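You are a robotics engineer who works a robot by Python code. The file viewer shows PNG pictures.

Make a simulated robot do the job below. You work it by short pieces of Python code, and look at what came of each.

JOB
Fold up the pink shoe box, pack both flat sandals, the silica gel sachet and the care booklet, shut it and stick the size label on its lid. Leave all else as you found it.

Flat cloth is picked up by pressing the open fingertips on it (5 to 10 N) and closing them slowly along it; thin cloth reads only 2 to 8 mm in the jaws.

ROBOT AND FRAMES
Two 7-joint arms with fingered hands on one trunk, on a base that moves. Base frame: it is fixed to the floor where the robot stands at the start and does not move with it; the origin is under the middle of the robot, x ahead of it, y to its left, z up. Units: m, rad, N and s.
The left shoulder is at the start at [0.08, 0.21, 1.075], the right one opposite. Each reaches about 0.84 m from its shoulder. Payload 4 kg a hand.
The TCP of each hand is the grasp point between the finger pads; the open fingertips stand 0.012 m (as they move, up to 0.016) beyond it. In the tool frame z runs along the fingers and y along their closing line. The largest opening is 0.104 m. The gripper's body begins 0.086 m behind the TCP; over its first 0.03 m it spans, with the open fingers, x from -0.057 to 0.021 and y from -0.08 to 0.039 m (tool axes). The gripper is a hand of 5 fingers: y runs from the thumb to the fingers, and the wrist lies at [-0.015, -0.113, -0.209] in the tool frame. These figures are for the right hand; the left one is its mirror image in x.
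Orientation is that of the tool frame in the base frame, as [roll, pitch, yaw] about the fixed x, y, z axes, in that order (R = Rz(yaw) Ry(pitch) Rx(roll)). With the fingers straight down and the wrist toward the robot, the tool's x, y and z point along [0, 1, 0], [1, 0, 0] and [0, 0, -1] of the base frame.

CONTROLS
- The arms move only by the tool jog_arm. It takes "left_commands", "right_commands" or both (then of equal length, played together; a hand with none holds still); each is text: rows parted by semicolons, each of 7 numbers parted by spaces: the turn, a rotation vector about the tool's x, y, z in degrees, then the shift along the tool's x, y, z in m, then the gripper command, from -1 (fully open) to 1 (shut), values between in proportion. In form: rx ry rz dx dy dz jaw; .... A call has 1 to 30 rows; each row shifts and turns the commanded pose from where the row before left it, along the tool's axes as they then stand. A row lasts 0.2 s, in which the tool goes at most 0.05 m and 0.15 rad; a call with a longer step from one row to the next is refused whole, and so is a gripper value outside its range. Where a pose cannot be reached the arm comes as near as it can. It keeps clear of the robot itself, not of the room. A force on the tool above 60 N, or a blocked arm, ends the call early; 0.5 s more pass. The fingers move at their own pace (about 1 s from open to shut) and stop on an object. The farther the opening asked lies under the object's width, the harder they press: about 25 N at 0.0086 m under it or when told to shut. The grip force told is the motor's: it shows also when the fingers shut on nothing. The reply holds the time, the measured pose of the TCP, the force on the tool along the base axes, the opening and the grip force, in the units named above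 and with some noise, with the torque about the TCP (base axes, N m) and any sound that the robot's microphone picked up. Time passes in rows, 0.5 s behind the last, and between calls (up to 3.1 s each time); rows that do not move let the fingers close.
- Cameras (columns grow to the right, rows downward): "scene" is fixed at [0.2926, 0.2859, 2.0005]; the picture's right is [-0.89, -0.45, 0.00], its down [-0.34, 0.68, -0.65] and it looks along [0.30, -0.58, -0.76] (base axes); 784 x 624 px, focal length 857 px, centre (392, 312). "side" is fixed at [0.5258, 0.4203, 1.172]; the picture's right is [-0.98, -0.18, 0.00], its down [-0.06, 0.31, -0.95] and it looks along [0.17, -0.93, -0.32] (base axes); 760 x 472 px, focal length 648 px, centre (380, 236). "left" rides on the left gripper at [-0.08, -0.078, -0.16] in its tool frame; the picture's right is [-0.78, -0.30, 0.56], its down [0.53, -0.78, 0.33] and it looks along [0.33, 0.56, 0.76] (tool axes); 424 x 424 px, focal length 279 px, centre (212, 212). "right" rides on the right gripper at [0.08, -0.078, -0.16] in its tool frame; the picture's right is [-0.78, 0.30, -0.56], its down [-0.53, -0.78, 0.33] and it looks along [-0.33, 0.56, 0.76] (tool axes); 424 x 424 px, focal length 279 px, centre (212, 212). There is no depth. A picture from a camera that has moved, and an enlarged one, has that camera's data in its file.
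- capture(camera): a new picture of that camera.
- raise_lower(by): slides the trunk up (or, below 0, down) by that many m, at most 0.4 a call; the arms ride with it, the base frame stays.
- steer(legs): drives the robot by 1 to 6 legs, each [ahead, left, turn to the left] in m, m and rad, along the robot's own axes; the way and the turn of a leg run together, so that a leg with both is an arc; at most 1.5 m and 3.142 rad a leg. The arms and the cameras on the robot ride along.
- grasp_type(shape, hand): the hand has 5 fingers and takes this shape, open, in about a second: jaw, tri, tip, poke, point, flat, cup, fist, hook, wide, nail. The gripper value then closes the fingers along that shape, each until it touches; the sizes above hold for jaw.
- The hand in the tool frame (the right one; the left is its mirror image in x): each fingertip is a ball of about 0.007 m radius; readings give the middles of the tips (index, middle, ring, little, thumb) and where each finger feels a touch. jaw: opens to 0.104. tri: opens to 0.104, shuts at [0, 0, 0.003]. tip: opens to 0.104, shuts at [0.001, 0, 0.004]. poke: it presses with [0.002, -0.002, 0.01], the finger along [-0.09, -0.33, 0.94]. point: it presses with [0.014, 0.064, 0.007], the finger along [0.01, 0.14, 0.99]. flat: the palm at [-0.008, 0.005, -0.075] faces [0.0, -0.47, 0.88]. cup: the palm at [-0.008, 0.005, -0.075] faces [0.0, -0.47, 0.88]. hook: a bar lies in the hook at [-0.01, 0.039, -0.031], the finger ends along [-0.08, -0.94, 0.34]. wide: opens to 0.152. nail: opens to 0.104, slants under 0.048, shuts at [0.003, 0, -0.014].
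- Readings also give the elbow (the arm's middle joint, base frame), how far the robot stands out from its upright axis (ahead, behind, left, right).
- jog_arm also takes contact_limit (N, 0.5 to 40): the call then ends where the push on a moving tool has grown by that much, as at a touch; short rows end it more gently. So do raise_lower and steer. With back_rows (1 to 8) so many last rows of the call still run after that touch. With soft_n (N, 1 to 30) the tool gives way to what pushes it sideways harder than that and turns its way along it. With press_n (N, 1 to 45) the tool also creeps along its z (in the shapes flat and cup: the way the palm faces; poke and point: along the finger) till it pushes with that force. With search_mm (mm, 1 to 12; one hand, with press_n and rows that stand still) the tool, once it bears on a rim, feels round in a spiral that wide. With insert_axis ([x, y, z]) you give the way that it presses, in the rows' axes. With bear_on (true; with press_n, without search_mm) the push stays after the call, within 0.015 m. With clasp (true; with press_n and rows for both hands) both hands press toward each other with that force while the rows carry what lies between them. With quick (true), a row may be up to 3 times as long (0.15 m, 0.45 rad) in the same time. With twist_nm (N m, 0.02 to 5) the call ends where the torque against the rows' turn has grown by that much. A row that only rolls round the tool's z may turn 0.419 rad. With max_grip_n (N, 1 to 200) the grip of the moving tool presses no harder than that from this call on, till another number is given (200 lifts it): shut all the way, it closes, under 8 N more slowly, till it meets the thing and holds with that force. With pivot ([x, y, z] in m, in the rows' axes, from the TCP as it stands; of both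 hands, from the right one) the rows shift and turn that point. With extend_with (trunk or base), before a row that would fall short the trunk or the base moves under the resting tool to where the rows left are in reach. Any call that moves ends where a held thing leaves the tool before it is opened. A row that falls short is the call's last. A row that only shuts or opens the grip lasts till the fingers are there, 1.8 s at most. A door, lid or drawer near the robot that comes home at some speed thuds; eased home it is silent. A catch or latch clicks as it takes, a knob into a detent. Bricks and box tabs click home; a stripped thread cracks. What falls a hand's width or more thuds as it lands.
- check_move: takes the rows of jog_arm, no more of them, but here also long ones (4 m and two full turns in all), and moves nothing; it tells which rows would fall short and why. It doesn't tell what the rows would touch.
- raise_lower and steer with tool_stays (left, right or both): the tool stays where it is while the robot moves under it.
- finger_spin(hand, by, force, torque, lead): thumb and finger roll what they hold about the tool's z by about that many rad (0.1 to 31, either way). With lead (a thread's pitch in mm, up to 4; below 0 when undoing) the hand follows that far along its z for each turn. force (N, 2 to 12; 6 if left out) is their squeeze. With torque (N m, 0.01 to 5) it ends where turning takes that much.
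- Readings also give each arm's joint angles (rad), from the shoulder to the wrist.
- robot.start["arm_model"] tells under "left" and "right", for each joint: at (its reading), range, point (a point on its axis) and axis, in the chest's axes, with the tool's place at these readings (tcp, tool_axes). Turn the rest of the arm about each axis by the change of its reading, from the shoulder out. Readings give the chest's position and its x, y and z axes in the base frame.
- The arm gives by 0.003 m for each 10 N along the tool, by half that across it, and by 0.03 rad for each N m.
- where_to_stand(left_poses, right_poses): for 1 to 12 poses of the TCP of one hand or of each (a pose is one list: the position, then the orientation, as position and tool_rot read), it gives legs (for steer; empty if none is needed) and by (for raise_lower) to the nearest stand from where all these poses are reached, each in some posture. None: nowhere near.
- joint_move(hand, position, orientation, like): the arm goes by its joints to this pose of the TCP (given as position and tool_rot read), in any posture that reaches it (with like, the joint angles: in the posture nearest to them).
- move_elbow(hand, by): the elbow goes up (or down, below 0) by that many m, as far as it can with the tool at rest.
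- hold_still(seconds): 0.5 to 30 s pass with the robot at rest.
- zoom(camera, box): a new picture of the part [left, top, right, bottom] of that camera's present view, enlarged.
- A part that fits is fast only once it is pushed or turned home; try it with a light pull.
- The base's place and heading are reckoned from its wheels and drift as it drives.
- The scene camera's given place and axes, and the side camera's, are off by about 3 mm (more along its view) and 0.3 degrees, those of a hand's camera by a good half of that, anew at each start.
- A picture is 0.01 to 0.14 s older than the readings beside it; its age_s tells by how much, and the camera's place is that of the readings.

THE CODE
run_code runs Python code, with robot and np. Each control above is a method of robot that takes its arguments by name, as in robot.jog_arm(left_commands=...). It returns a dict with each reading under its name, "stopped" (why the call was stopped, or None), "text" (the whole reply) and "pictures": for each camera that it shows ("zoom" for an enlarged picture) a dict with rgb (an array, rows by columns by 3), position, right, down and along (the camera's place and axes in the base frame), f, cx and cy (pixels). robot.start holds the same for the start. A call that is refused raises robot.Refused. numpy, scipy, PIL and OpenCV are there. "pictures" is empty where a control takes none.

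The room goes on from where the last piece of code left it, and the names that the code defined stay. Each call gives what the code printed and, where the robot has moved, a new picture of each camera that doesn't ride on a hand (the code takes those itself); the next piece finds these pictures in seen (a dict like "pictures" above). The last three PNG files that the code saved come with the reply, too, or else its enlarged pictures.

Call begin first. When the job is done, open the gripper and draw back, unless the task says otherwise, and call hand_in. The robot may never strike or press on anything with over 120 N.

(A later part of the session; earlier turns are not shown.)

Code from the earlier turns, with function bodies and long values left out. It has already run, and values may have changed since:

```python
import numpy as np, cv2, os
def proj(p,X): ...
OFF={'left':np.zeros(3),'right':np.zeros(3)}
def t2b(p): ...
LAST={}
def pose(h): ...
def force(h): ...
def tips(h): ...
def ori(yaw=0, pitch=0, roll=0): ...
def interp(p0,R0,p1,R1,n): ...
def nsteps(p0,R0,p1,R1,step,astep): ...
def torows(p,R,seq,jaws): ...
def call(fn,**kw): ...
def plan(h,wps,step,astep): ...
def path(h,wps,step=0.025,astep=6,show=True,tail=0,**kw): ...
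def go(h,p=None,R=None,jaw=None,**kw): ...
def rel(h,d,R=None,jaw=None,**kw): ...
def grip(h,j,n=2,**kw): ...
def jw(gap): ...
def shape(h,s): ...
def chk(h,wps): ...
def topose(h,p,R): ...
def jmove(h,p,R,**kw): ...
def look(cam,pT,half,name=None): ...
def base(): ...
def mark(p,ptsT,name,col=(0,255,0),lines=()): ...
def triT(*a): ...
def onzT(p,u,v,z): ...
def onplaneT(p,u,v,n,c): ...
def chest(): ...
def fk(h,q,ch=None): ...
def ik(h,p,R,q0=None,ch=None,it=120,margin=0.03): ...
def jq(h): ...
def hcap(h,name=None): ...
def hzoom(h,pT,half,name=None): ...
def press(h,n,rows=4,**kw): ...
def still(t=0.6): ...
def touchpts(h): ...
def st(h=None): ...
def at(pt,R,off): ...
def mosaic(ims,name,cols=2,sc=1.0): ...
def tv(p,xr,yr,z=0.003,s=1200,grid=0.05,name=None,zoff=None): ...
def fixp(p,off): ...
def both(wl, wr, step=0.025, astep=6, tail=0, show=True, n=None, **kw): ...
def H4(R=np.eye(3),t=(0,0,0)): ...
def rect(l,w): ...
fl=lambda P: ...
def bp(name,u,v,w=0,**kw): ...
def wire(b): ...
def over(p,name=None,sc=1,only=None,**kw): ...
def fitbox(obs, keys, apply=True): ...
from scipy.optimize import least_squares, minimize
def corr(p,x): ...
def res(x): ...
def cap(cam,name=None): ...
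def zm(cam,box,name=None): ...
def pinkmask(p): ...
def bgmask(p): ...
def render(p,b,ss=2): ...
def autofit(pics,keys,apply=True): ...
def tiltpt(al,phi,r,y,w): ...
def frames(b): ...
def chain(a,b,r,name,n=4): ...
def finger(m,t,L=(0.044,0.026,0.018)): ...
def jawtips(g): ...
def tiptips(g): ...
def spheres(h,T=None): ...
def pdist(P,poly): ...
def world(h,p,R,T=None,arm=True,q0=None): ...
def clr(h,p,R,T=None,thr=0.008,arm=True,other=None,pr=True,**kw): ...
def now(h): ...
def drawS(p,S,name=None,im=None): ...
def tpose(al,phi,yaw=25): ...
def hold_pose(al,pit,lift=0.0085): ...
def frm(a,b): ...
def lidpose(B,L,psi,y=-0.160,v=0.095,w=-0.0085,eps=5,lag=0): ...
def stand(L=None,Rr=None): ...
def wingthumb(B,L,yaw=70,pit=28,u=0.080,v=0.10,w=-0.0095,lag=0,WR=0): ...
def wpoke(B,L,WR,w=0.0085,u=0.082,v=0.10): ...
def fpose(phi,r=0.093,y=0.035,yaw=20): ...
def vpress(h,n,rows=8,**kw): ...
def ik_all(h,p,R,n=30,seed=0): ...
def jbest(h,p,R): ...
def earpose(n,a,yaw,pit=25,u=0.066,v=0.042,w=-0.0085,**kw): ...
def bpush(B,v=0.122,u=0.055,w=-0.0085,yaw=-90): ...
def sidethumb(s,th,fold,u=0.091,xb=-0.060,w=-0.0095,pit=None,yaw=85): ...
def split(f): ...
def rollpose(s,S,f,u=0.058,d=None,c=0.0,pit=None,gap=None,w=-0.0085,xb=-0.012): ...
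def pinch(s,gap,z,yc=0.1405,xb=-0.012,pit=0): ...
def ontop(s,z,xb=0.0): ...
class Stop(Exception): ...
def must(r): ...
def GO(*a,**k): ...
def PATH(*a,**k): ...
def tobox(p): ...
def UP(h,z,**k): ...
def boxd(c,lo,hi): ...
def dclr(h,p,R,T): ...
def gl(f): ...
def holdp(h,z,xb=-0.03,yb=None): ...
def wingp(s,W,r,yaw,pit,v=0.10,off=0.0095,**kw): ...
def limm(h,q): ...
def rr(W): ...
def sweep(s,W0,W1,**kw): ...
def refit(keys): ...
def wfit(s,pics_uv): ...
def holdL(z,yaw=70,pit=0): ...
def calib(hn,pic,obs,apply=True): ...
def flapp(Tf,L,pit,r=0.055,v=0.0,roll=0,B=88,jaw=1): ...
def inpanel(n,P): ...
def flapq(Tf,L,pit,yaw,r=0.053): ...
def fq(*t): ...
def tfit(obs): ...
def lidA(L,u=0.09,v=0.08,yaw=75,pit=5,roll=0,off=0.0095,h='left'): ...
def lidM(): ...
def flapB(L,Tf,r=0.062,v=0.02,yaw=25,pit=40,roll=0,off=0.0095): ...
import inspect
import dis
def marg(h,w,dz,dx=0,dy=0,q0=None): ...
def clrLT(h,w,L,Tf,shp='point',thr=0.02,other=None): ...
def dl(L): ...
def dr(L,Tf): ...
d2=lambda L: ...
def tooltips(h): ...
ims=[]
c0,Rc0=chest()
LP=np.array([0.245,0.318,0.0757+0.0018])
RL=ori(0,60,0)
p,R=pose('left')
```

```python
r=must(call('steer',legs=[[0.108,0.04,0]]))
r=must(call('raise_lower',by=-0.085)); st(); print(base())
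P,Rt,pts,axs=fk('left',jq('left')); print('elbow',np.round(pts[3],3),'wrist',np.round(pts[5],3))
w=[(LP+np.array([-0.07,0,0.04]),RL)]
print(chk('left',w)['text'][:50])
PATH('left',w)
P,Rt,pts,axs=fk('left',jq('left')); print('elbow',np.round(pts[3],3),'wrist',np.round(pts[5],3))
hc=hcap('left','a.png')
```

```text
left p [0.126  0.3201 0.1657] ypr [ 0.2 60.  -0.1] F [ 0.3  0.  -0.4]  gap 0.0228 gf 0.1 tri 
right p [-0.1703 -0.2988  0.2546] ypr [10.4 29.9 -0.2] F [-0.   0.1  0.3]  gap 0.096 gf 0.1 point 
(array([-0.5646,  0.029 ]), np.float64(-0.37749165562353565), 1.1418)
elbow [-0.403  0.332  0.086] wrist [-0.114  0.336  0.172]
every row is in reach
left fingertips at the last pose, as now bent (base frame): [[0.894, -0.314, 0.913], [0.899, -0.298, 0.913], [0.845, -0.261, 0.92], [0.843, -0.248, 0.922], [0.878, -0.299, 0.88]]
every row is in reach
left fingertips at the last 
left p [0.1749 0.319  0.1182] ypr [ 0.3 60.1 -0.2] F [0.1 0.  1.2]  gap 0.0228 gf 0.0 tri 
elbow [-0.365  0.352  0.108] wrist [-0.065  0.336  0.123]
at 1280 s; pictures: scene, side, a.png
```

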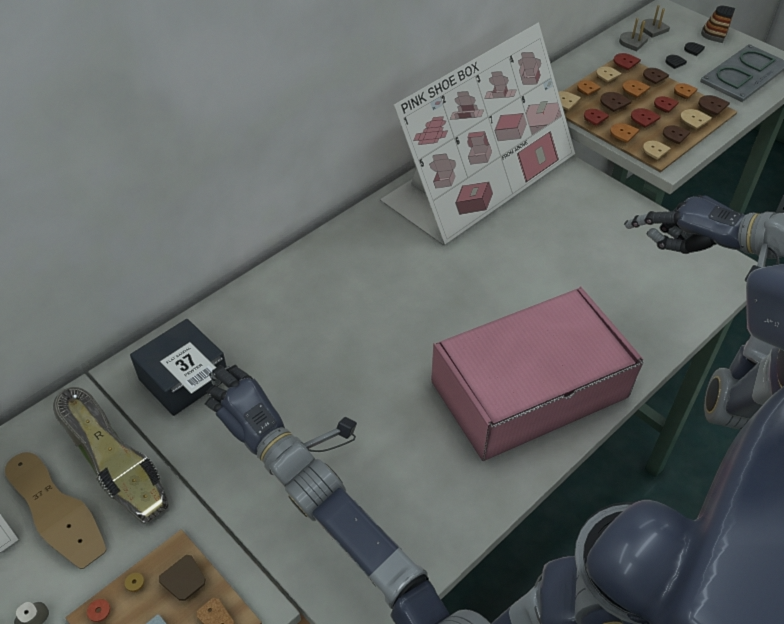

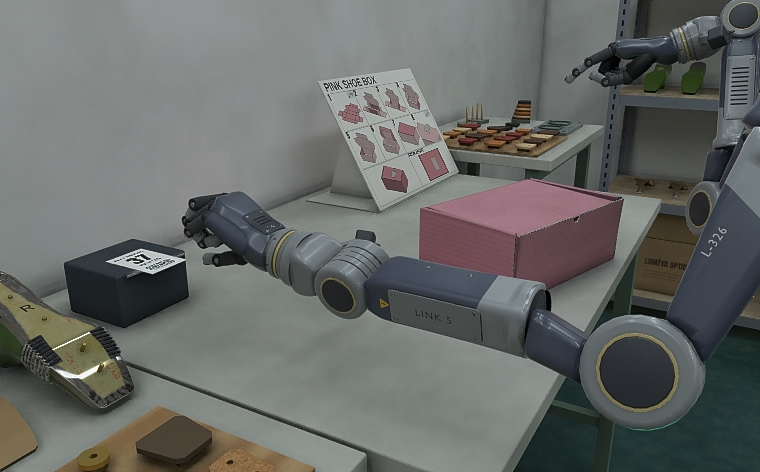

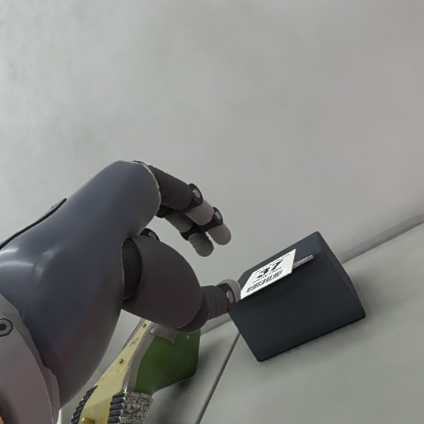

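```python
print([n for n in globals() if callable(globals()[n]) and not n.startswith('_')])
r=call('move_elbow',hand='left',by=0.03); print(r['stopped'])
PATH('left',[(LP+np.array([-0.04,0,0.0]),RL)],step=0.01,tail=2)
P,Rt,pts,axs=fk('left',jq('left')); print('elbow',np.round(pts[3],3),'wrist',np.round(pts[5],3))
```

```text
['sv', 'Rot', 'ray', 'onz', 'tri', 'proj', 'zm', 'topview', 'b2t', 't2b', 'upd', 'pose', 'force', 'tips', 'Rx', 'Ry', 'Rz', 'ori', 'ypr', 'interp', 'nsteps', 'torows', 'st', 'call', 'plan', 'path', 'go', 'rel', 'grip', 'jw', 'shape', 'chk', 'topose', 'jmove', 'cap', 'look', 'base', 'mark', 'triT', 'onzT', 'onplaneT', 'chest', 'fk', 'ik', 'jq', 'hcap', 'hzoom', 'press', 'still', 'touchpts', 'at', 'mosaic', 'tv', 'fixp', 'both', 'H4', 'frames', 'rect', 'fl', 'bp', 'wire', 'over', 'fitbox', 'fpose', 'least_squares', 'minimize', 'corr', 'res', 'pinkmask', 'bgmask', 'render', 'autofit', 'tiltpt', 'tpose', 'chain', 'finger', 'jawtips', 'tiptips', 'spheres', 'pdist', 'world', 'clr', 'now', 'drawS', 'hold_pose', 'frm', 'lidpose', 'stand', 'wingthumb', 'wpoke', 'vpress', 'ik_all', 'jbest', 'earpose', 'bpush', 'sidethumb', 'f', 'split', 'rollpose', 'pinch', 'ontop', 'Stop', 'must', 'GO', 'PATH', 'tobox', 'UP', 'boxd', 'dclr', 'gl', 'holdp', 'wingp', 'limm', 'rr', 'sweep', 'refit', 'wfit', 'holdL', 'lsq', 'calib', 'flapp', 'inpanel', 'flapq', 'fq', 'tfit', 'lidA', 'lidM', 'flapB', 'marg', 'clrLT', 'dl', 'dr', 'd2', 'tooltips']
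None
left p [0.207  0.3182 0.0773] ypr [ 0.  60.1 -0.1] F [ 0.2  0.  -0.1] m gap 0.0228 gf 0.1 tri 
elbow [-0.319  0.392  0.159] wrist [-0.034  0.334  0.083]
at 1283 s; pictures: scene, side
```

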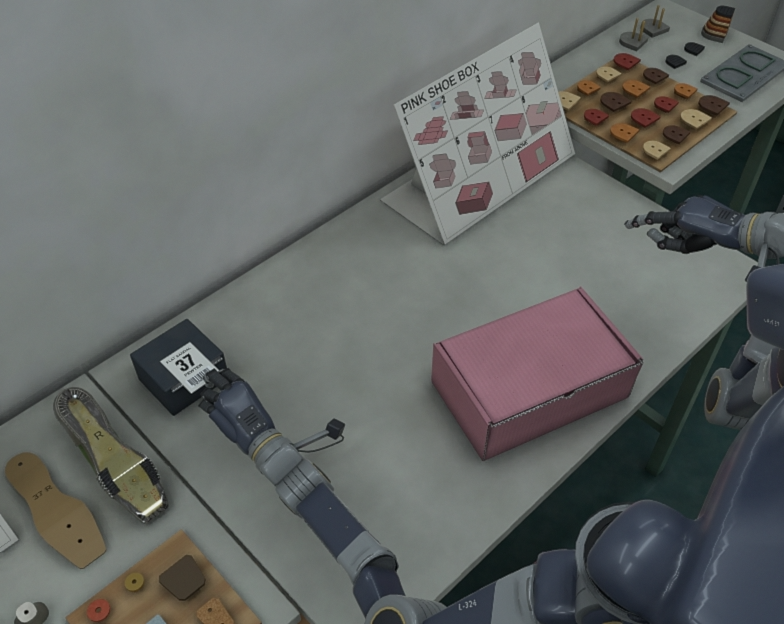

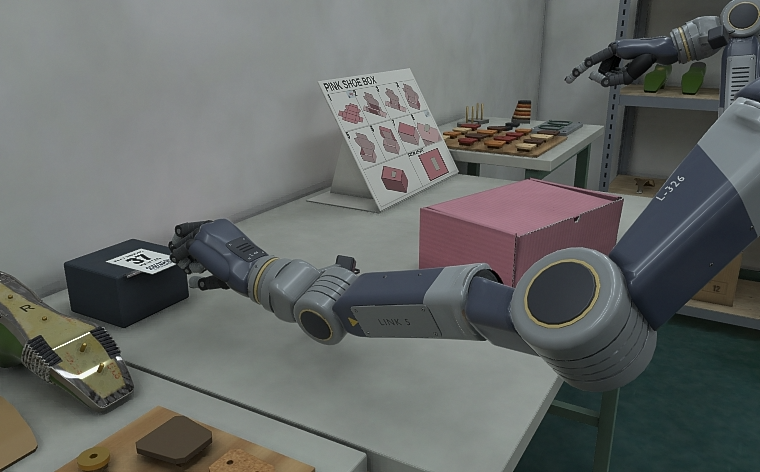

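```python
from PIL import Image, ImageDraw
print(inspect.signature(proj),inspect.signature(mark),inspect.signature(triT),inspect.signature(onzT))
LAB=np.array([[0.2334,0.2885,0.0757],[0.2334,0.3478,0.0757],[0.322,0.3478,0.0757],[0.322,0.2885,0.0757]])
def pj(pic,P):
    d=t2b(np.array(P,float))-np.array(pic['position']); z=d@np.array(pic['along'])
    return np.array([pic['cx']+pic['f']*(d@np.array(pic['right']))/z, pic['cy']+pic['f']*(d@np.array(pic['down']))/z]), pic['f']/z
def drawL(pic,name,poly=None,balls=(),sc=1.0):
    im=Image.fromarray(pic['rgb']); im=im.resize((int(im.width*sc),int(im.height*sc)),Image.LANCZOS); d=ImageDraw.Draw(im)
    if poly is not None:
        q=[tuple((pj(pic,P)[0]+0.5)*sc-0.5) for P in poly]; d.line(q+[q[0]],fill=(0,255,0),width=1)
    for b in balls:
        c,k=pj(pic,b); c=(c+0.5)*sc-0.5; r_=0.007*k*sc; d.ellipse([c[0]-r_,c[1]-r_,c[0]+r_,c[1]+r_],outline=(255,0,0))
    if name: im.save(name)
    return np.array(im)
TT=tips('left')[[0,1,4]]; print(TT)
zs=look('side',np.array([0.235,0.318,0.075]),0.055); zc=look('scene',np.array([0.245,0.318,0.075]),0.08)
zh=hzoom('left',np.array([0.24,0.318,0.075]),0.05)
drawL(zs,'a.png',LAB,TT,1.3); drawL(zc,'b.png',LAB,TT,1.2); drawL(zh,'c.png',LAB,TT,2)
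print(zh.keys())
```

```text
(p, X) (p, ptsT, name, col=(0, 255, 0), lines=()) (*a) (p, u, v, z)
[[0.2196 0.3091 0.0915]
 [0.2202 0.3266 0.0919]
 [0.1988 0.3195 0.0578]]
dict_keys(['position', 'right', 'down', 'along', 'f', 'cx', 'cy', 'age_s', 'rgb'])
at 1283 s; pictures: a.png, b.png, c.png
```

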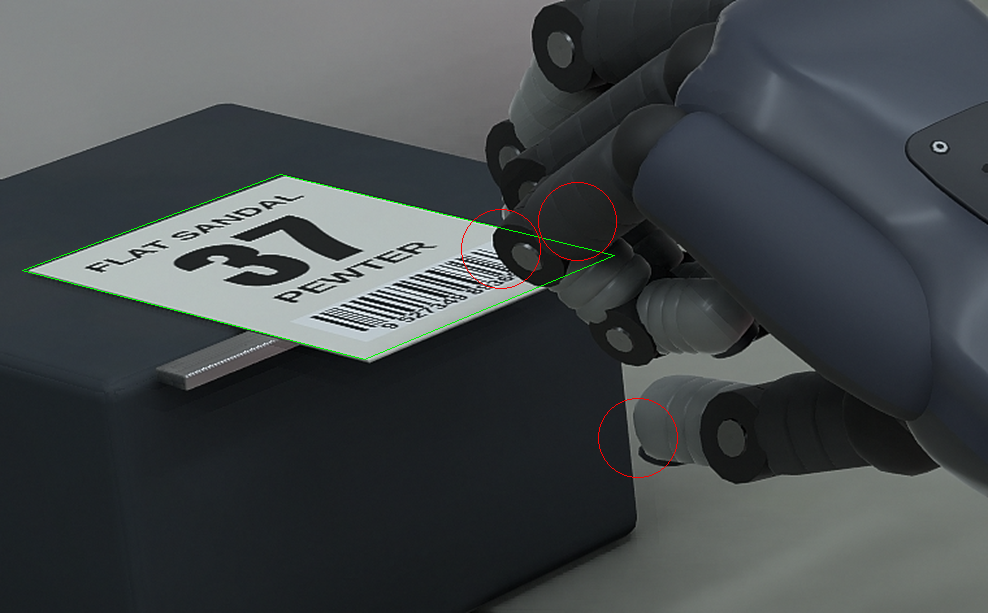

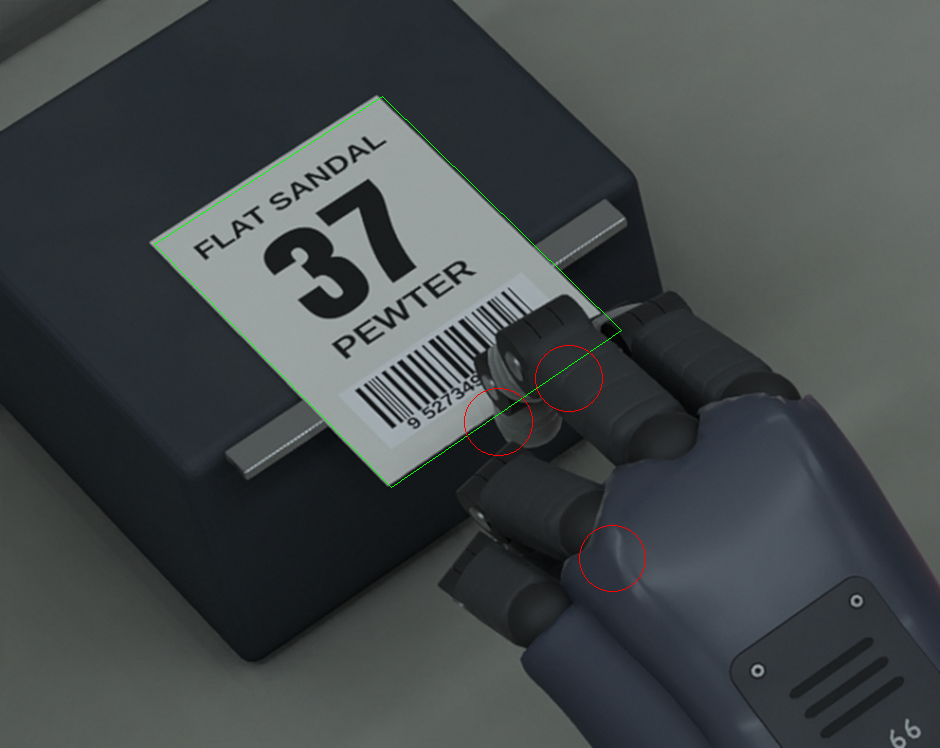

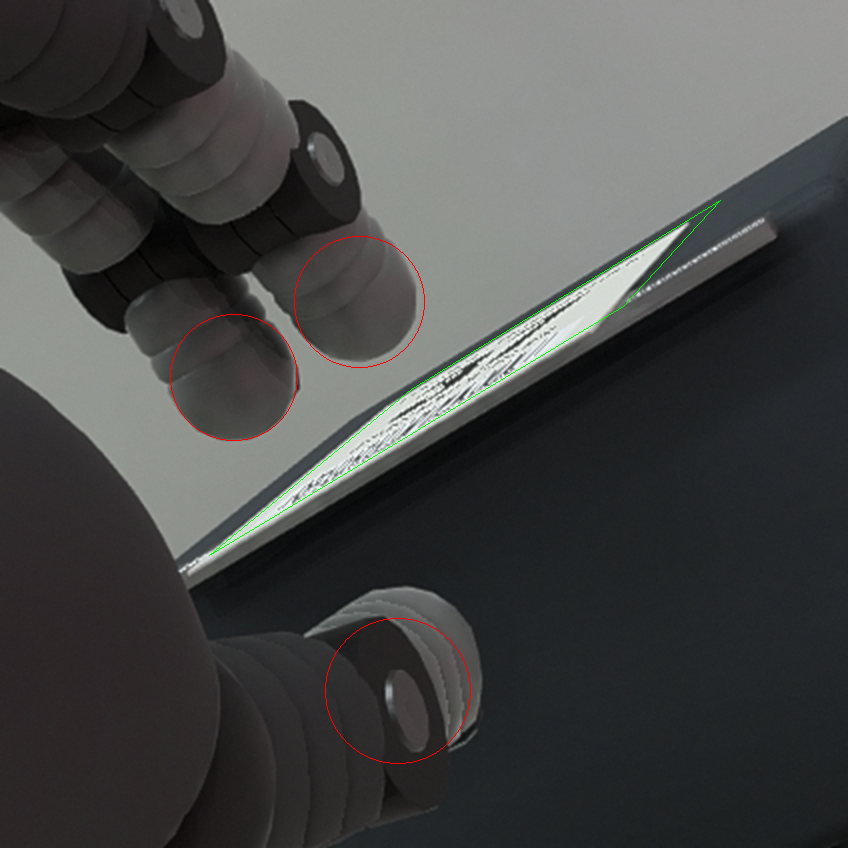

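```python
def resd(d):
    out=[]
    for pic,P,uv,sc_,sg,w in ((zs,TT[2],(675,419),1.3,1,1),(zc,TT[1],(528,414),1.2,1,1),(zh,LAB[0],(598,331),2,-1,1),(zh,LAB[3],(688,224),2,-1,1),(zh,LAB[1],(203,561),2,-1,0.5)):
        q,k=pj(pic,P+sg*d); out+=list(w*((q+0.5)*sc_-0.5-np.array(uv))/(k*sc_)*1000)
    return np.array(out)
s_=least_squares(resd,np.zeros(3),x_scale=1e-3); print(np.round(s_.x,4),np.round(s_.fun,1))
print(OFF)
dis.dis(pose)
```

```text
[-0.0035 -0.0056  0.0012] [-0.   1.   0.3 -0.1 -0.6  0.5  1.4 -0.2 -0.8  1. ]
{'left': array([ 0.0035, -0.008 , -0.005 ]), 'right': array([ 0.005 , -0.011 , -0.0025])}
 13           RESUME                   0

 14           LOAD_GLOBAL              1 (b2t + NULL)
              LOAD_GLOBAL              2 (LAST)
              LOAD_FAST                0 (h)
              LOAD_CONST               1 ('_position')
              BINARY_OP                0 (+)
              BINARY_SUBSCR
              CALL                     1
              LOAD_GLOBAL              4 (OFF)
              LOAD_FAST                0 (h)
              BINARY_SUBSCR
              BINARY_OP               10 (-)
              LOAD_GLOBAL              6 (RT)
              LOAD_ATTR                8 (T)
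              LOAD_GLOBAL             10 (Rot)
              LOAD_ATTR               13 (from_euler + NULL|self)
              LOAD_CONST               2 ('xyz')
              LOAD_GLOBAL              2 (LAST)
              LOAD_FAST                0 (h)
              LOAD_CONST               3 ('_tool_rot')
              BINARY_OP                0 (+)
              BINARY_SUBSCR
              CALL                     2
              LOAD_ATTR               15 (as_matrix + NULL|self)
              CALL                     0
              BINARY_OP                4 (@)
              BUILD_TUPLE              2
              RETURN_VALUE
at 1283 s; pictures: none, as the robot has not moved
```

```python
OFFleft_old=OFF['left'].copy()
OFF['left']=OFF['left']-np.array([-0.0035,-0.0056,0.0012])
LP=np.array([0.2455,0.318,0.0757+0.0015])
PATH('left',[(LP+np.array([-0.03,0,0.0]),RL)],step=0.01)
r=path('left',[(LP,RL)],step=0.004,tail=2,contact_limit=3); print(r['stopped'])
TT=tips('left')[[0,1,4]]; print(TT)
zs=look('side',np.array([0.25,0.318,0.075]),0.055); zc=look('scene',np.array([0.255,0.318,0.075]),0.08)
zh=hzoom('left',np.array([0.25,0.318,0.075]),0.05)
drawL(zs,'a.png',LAB,TT,1.3); drawL(zc,'b.png',LAB,TT,1.2); drawL(zh,'c.png',LAB,TT,2)
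```

```text
left p [0.2152 0.3178 0.0766] ypr [ 0.  60.1 -0.1] F [ 0.6 -0.2  0.3]  gap 0.0228 gf 0.0 tri 
left p [0.2436 0.3167 0.0783] ypr [-0.3 59.7  0.6] F [ 0.2 -0.4 -0.1] m gap 0.0228 gf 0.2 tri 
None
[[0.2564 0.3075 0.0923]
 [0.257  0.325  0.0929]
 [0.2352 0.3181 0.0589]]
at 1286 s; pictures: scene, side, a.png, b.png, c.png
```

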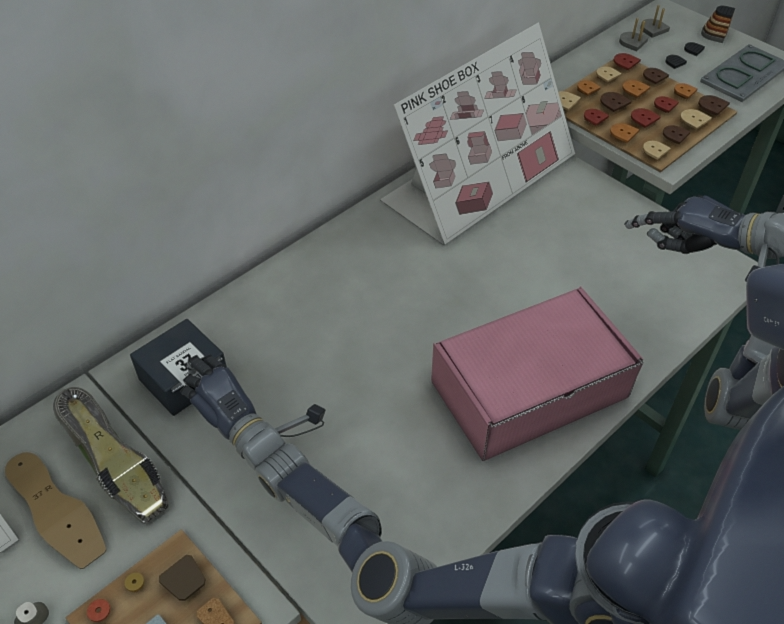

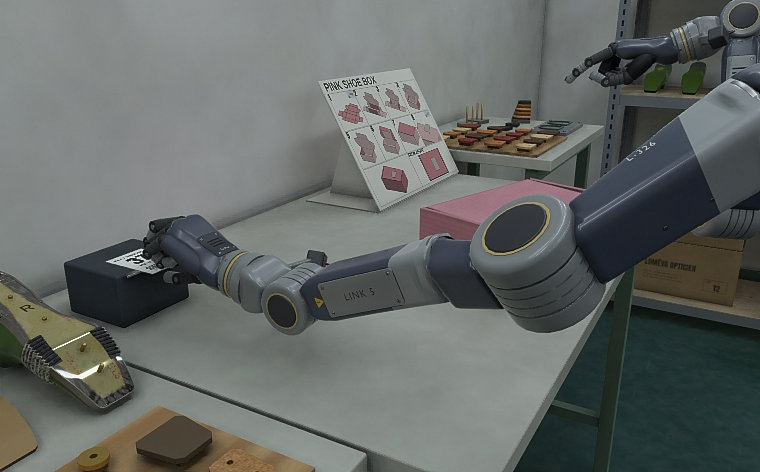

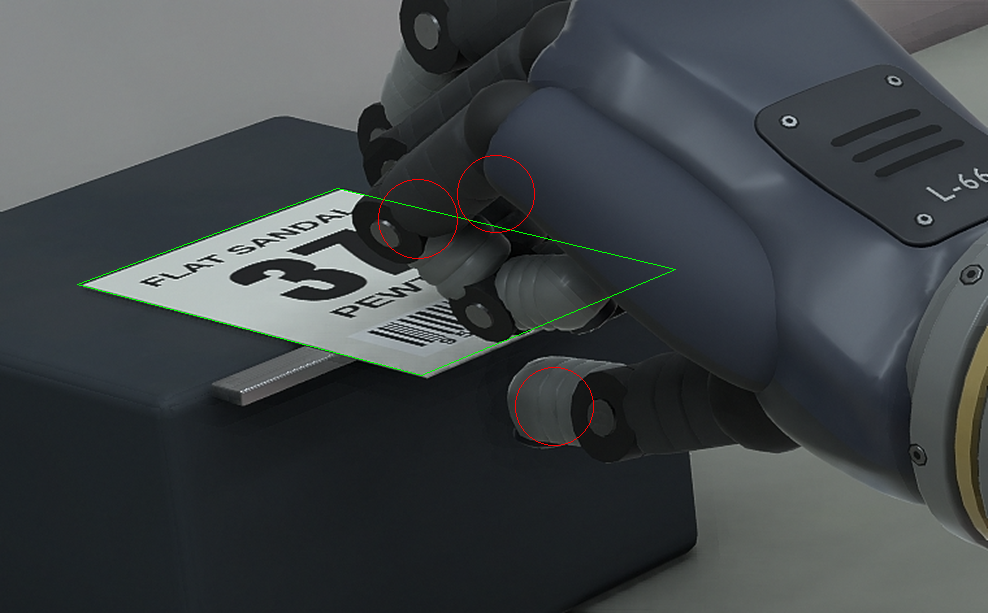

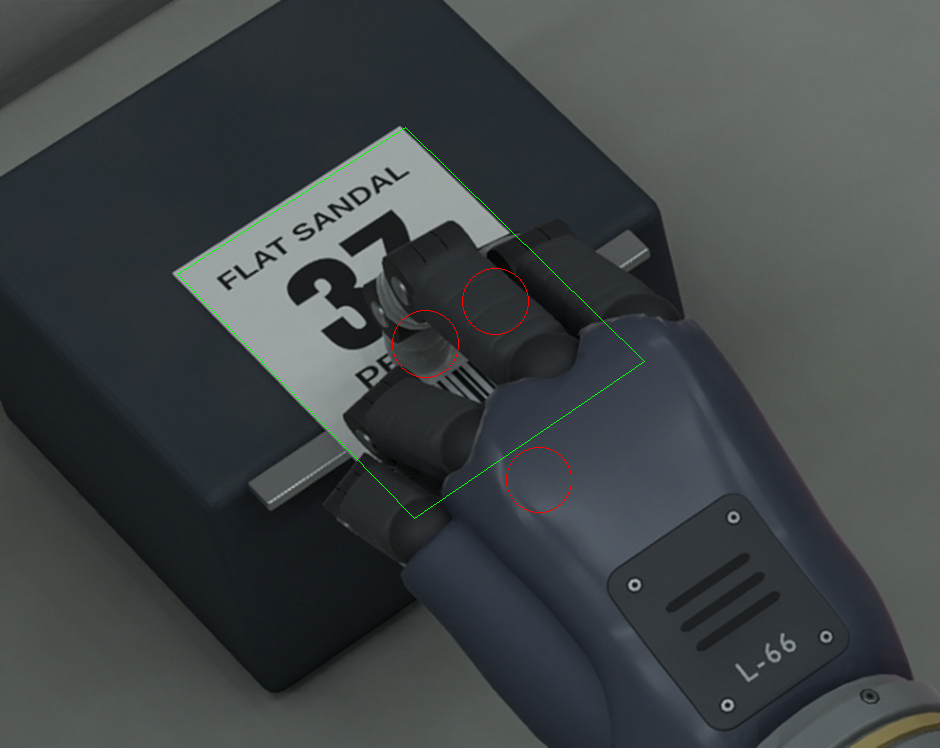

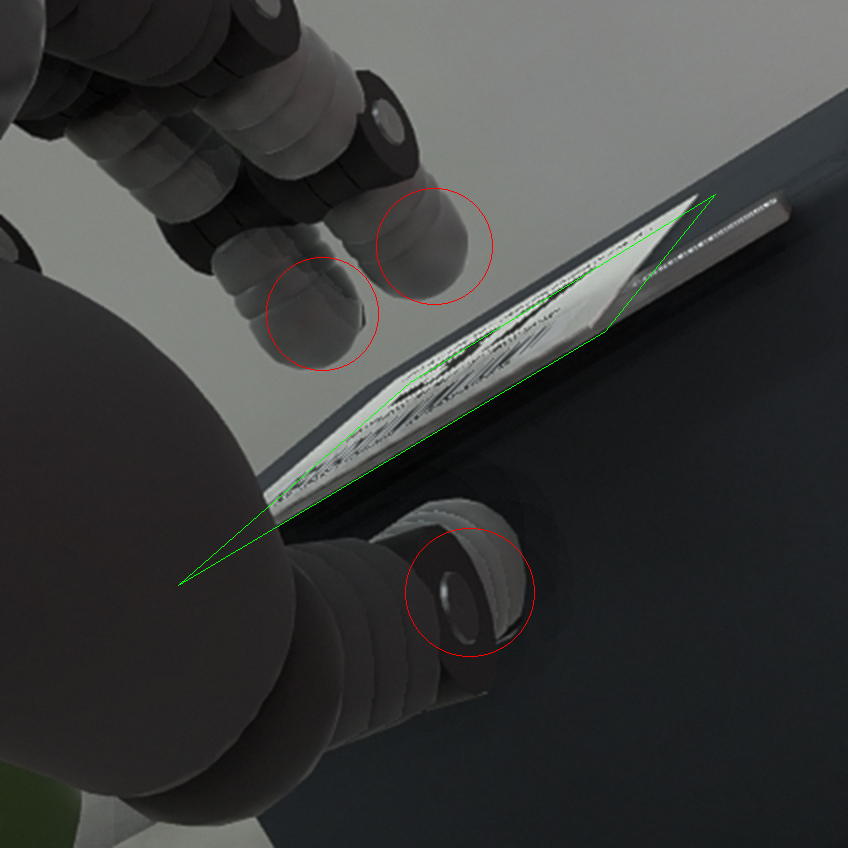

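```python
GO('left',np.array([0.2468,0.318,0.078]),RL,step=0.002,tail=2)
grip('left',jw(0.012),n=2,max_grip_n=6); print(tips('left')[[0,1,4]])
grip('left',jw(0.005),n=3); print(tips('left')[[0,1,4]])
r=grip('left',1,n=5); print(tips('left')[[0,1,4]], r['stopped'],r.get('heard'),r.get('left_moment'))
zs=look('side',np.array([0.27,0.318,0.075]),0.07,'a.png')
zh=hzoom('left',np.array([0.26,0.318,0.075]),0.06); drawL(zh,'c.png',None,(),2)
```

```text
left p [0.248  0.3187 0.0782] ypr [ 0.3 60.  -0.1] F [ 0.4 -0.3  0.2] m gap 0.0228 gf 0.0 tri 
left p [0.2478 0.3185 0.0779] ypr [ 0.3 60.  -0.2] F [-0.  -0.2  0.2] m gap 0.0118 gf 0.2 tri 
[[0.2587 0.3099 0.087 ]
 [0.258  0.3265 0.0876]
 [0.2439 0.3183 0.064 ]]
left p [0.2478 0.3185 0.078 ] ypr [ 0.3 60.  -0.2] F [ 0.3 -0.2  0.2] m gap 0.0067 gf 4.2 tri {'I': array([0.2536, 0.3096, 0.0777]), 'M': array([0.2539, 0.327 , 0.077 ]), 'T': array([0.2383, 0.3186, 0.0773])}
[[0.2544 0.3106 0.0837]
 [0.2543 0.3278 0.084 ]
 [0.2455 0.3182 0.0697]]
left p [0.2474 0.3189 0.0791] ypr [ 0.3 60.2 -0.2] F [-0.  -0.1  0.8] m gap 0.0035 gf 6.2 tri {'I': array([0.2535, 0.3105, 0.0778]), 'M': array([0.257 , 0.3248, 0.0777]), 'T': array([0.237 , 0.3186, 0.0781])}
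[[0.254  0.3107 0.0831]
 [0.2542 0.3279 0.0845]
 [0.245  0.3185 0.0708]] None None [-0.03, -0.1, 0.02]
at 1291 s; pictures: scene, side, a.png, c.png
```

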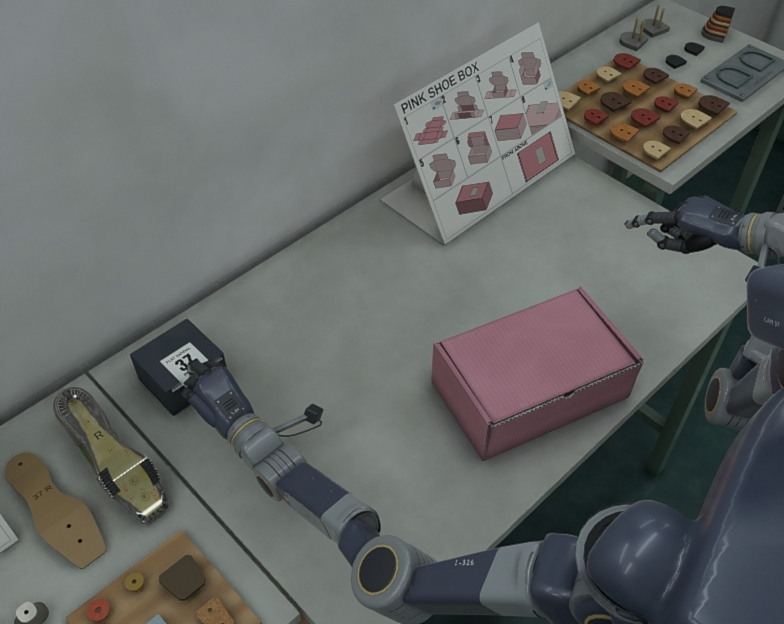

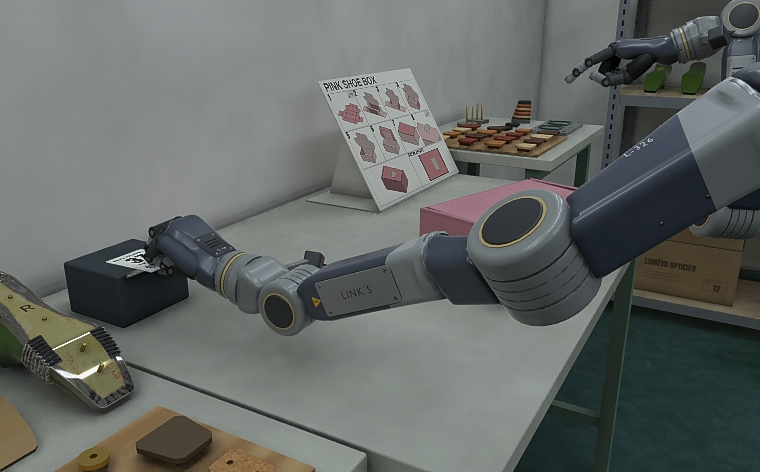

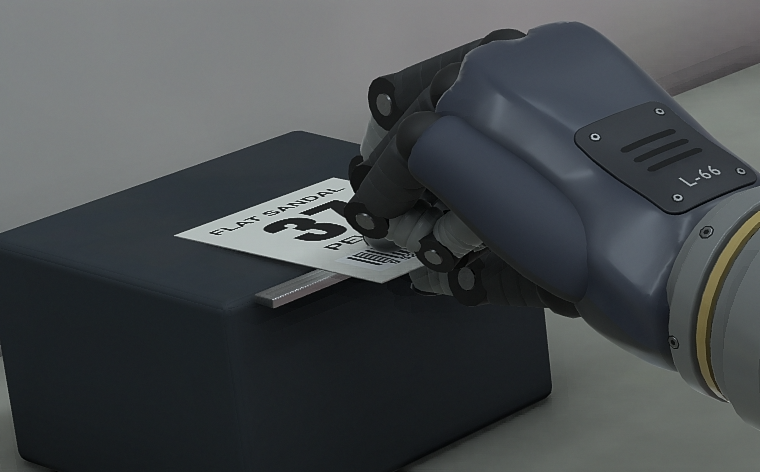

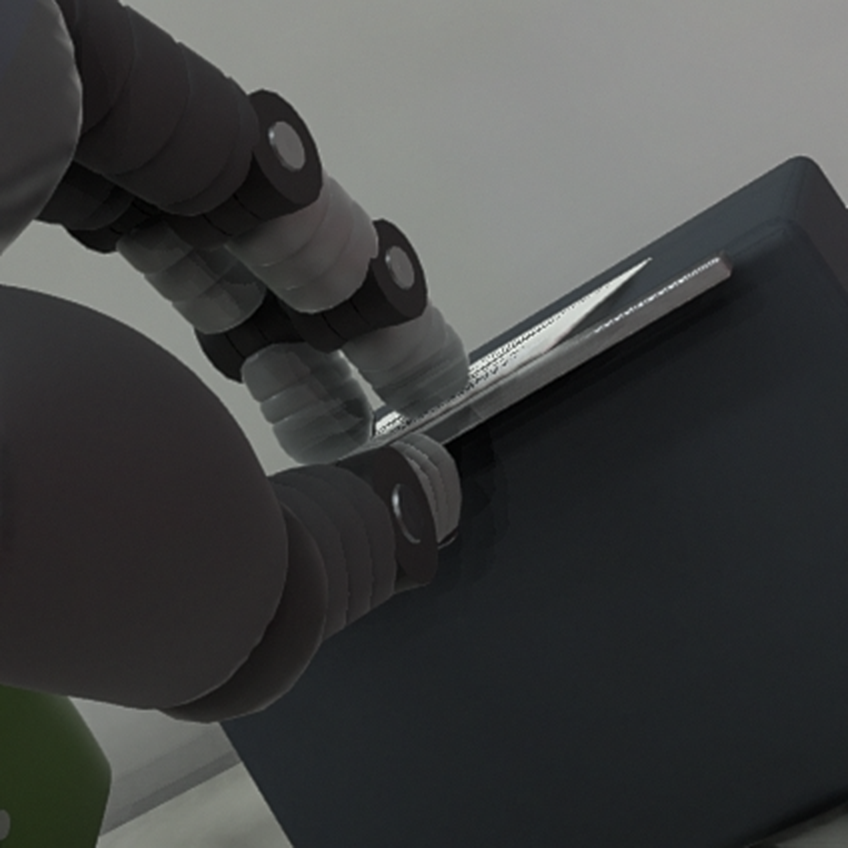

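```python
p,R=pose('left')
for dz in (0.004,0.008,0.013):
    r=go('left',p+np.array([0,0,dz]),R,step=0.002,tail=3); print(r['stopped'],r.get('heard'),r.get('left_moment'))
    if r['stopped'] or np.linalg.norm(force('left'))>5: break
zs=look('side',np.array([0.27,0.318,0.075]),0.07,'a.png')
zh=hzoom('left',np.array([0.27,0.318,0.08]),0.06); drawL(zh,'c.png',None,(),2)
zc=look('scene',np.array([0.28,0.318,0.075]),0.09); drawL(zc,'b.png',LAB,(),1)
```

```text
left p [0.2476 0.318  0.0819] ypr [ 0.4 60.1 -0.1] F [-0.4 -0.1  0.9] m gap 0.0033 gf 6.2 tri {'I': array([0.2533, 0.3103, 0.0805]), 'M': array([0.2541, 0.3255, 0.0798]), 'T': array([0.2405, 0.3184, 0.0811])}
None None [-0.04, -0.05, 0.01]
left p [0.2479 0.3205 0.0872] ypr [ 0.  60.2 -0.3] F [-0.   0.2  0.7] m gap 0.0032 gf 5.9 tri {'I': array([0.2536, 0.3127, 0.0862]), 'M': array([0.2535, 0.3288, 0.0865]), 'T': array([0.244 , 0.3212, 0.0872])}
None None [-0.01, -0.02, -0.01]
left p [0.2467 0.3186 0.0907] ypr [ 0.3 60.  -0.3] F [0.2 0.2 0.4] m gap 0.0031 gf 5.8 tri {'I': array([0.2526, 0.3106, 0.0883]), 'M': array([0.2515, 0.3278, 0.09  ]), 'T': array([0.2466, 0.3194, 0.0902])}
None None [-0.01, 0.01, -0.01]
at 1294 s; pictures: scene, side, a.png, c.png, b.png
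```

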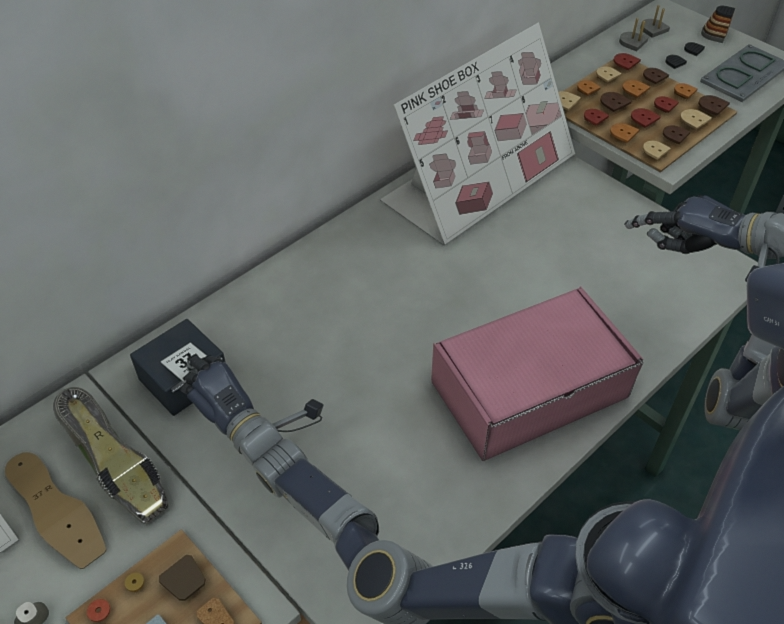

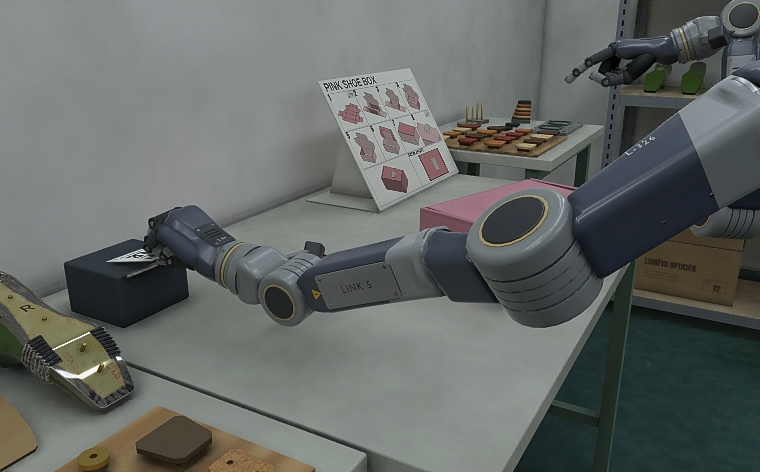

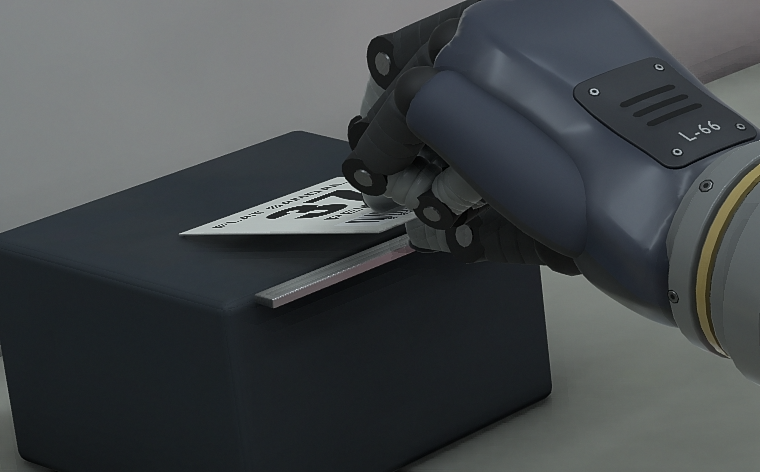

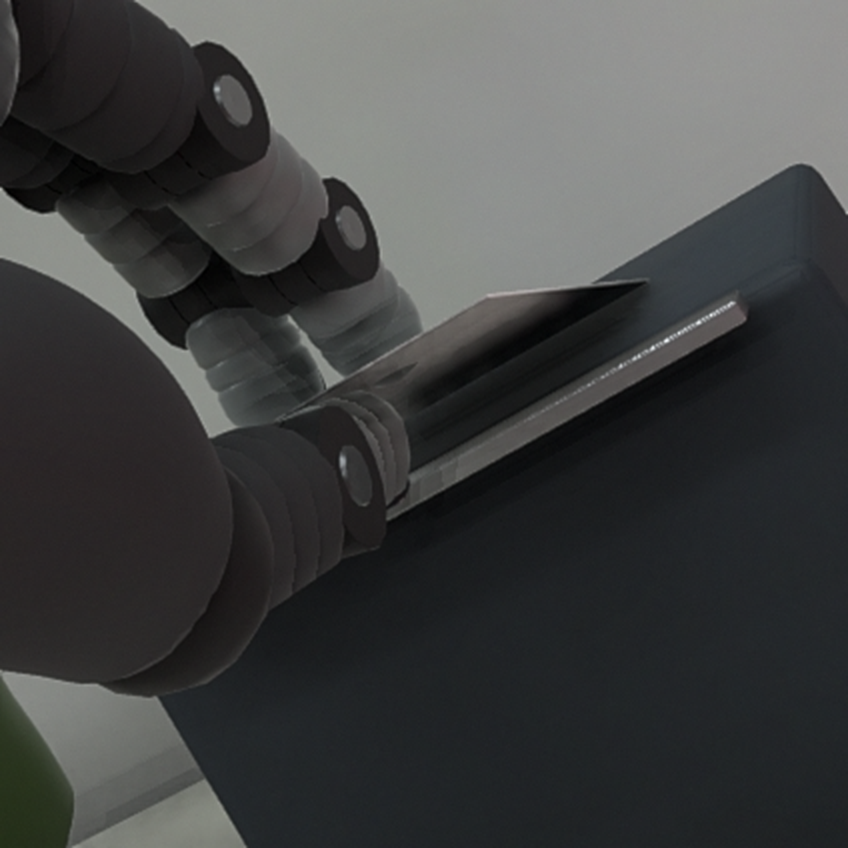

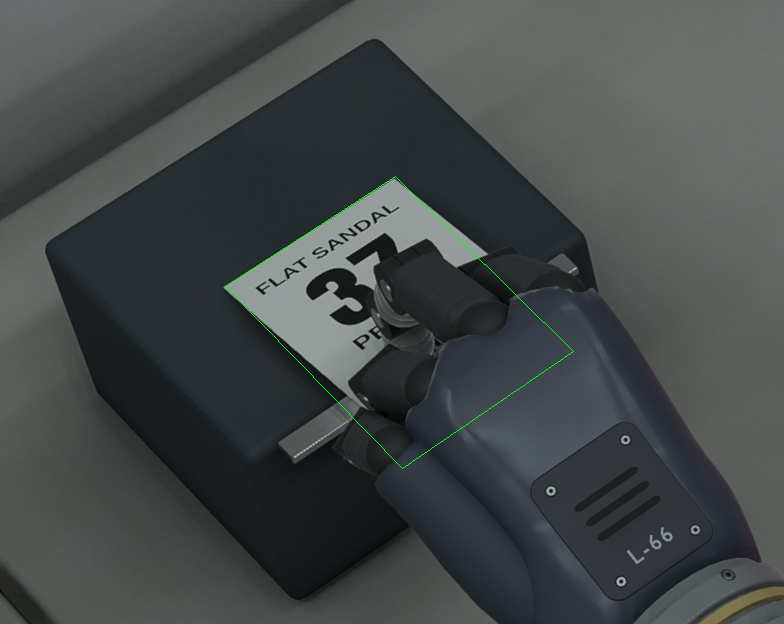

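```python
p,R=pose('left')
for dz in (0.012,0.025,0.045,0.07):
    r=go('left',p+np.array([-dz*0.15,0,dz]),R,step=0.004,tail=3); print(r['stopped'],r.get('heard'),r.get('left_moment'))
    if r['stopped'] or np.linalg.norm(force('left'))>4: break
p,R=pose('left')
zs=look('side',p+np.array([0.025,0,-0.02]),0.08,'a.png')
zh=hzoom('left',p+np.array([0.03,0,-0.015]),0.07); drawL(zh,'c.png',None,(),2)
zc=look('scene',p+np.array([0.03,0,-0.02]),0.09,'b.png')
```

```text
left p [0.2463 0.3182 0.1035] ypr [ 0.4 60.  -0.3] F [ 0.  -0.1  0.2] m gap 0.0025 gf 6.2 tri {'I': array([0.2504, 0.3104, 0.1015]), 'M': array([0.2503, 0.3275, 0.1021]), 'T': array([0.2477, 0.3175, 0.1028])}
None None [0.0, 0.0, 0.0]
left p [0.2426 0.3194 0.1158] ypr [ 0.5 60.  -0.2] F [ 0.2  0.5 -0.1] m gap 0.002 gf 6.1 tri {'I': array([0.245 , 0.3108, 0.1149]), 'M': array([0.2459, 0.3291, 0.1157]), 'T': array([0.2449, 0.3179, 0.1154])}
None None [0.01, 0.0, -0.02]
left p [0.2408 0.3175 0.136 ] ypr [-0.2 60.1 -0.2] F [0.4 0.3 0.1] m gap 0.0003 gf 6.4 tri {'I': array([0.2425, 0.3092, 0.1345]), 'M': array([0.2432, 0.3279, 0.1361]), 'T': array([0.2436, 0.3175, 0.1353])}
None None [0.01, 0.01, -0.02]
left p [0.2362 0.3176 0.1596] ypr [ 0.4 60.1 -0.5] F [-0.1  0.3 -0.2] m gap 0.0 gf 6.2 tri {'I': array([0.2385, 0.3088, 0.1584]), 'M': array([0.2401, 0.3279, 0.1586]), 'T': array([0.2384, 0.318 , 0.1581])}
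None None [-0.02, -0.03, -0.01]
at 1301 s; pictures: scene, side, a.png, c.png, b.png
```

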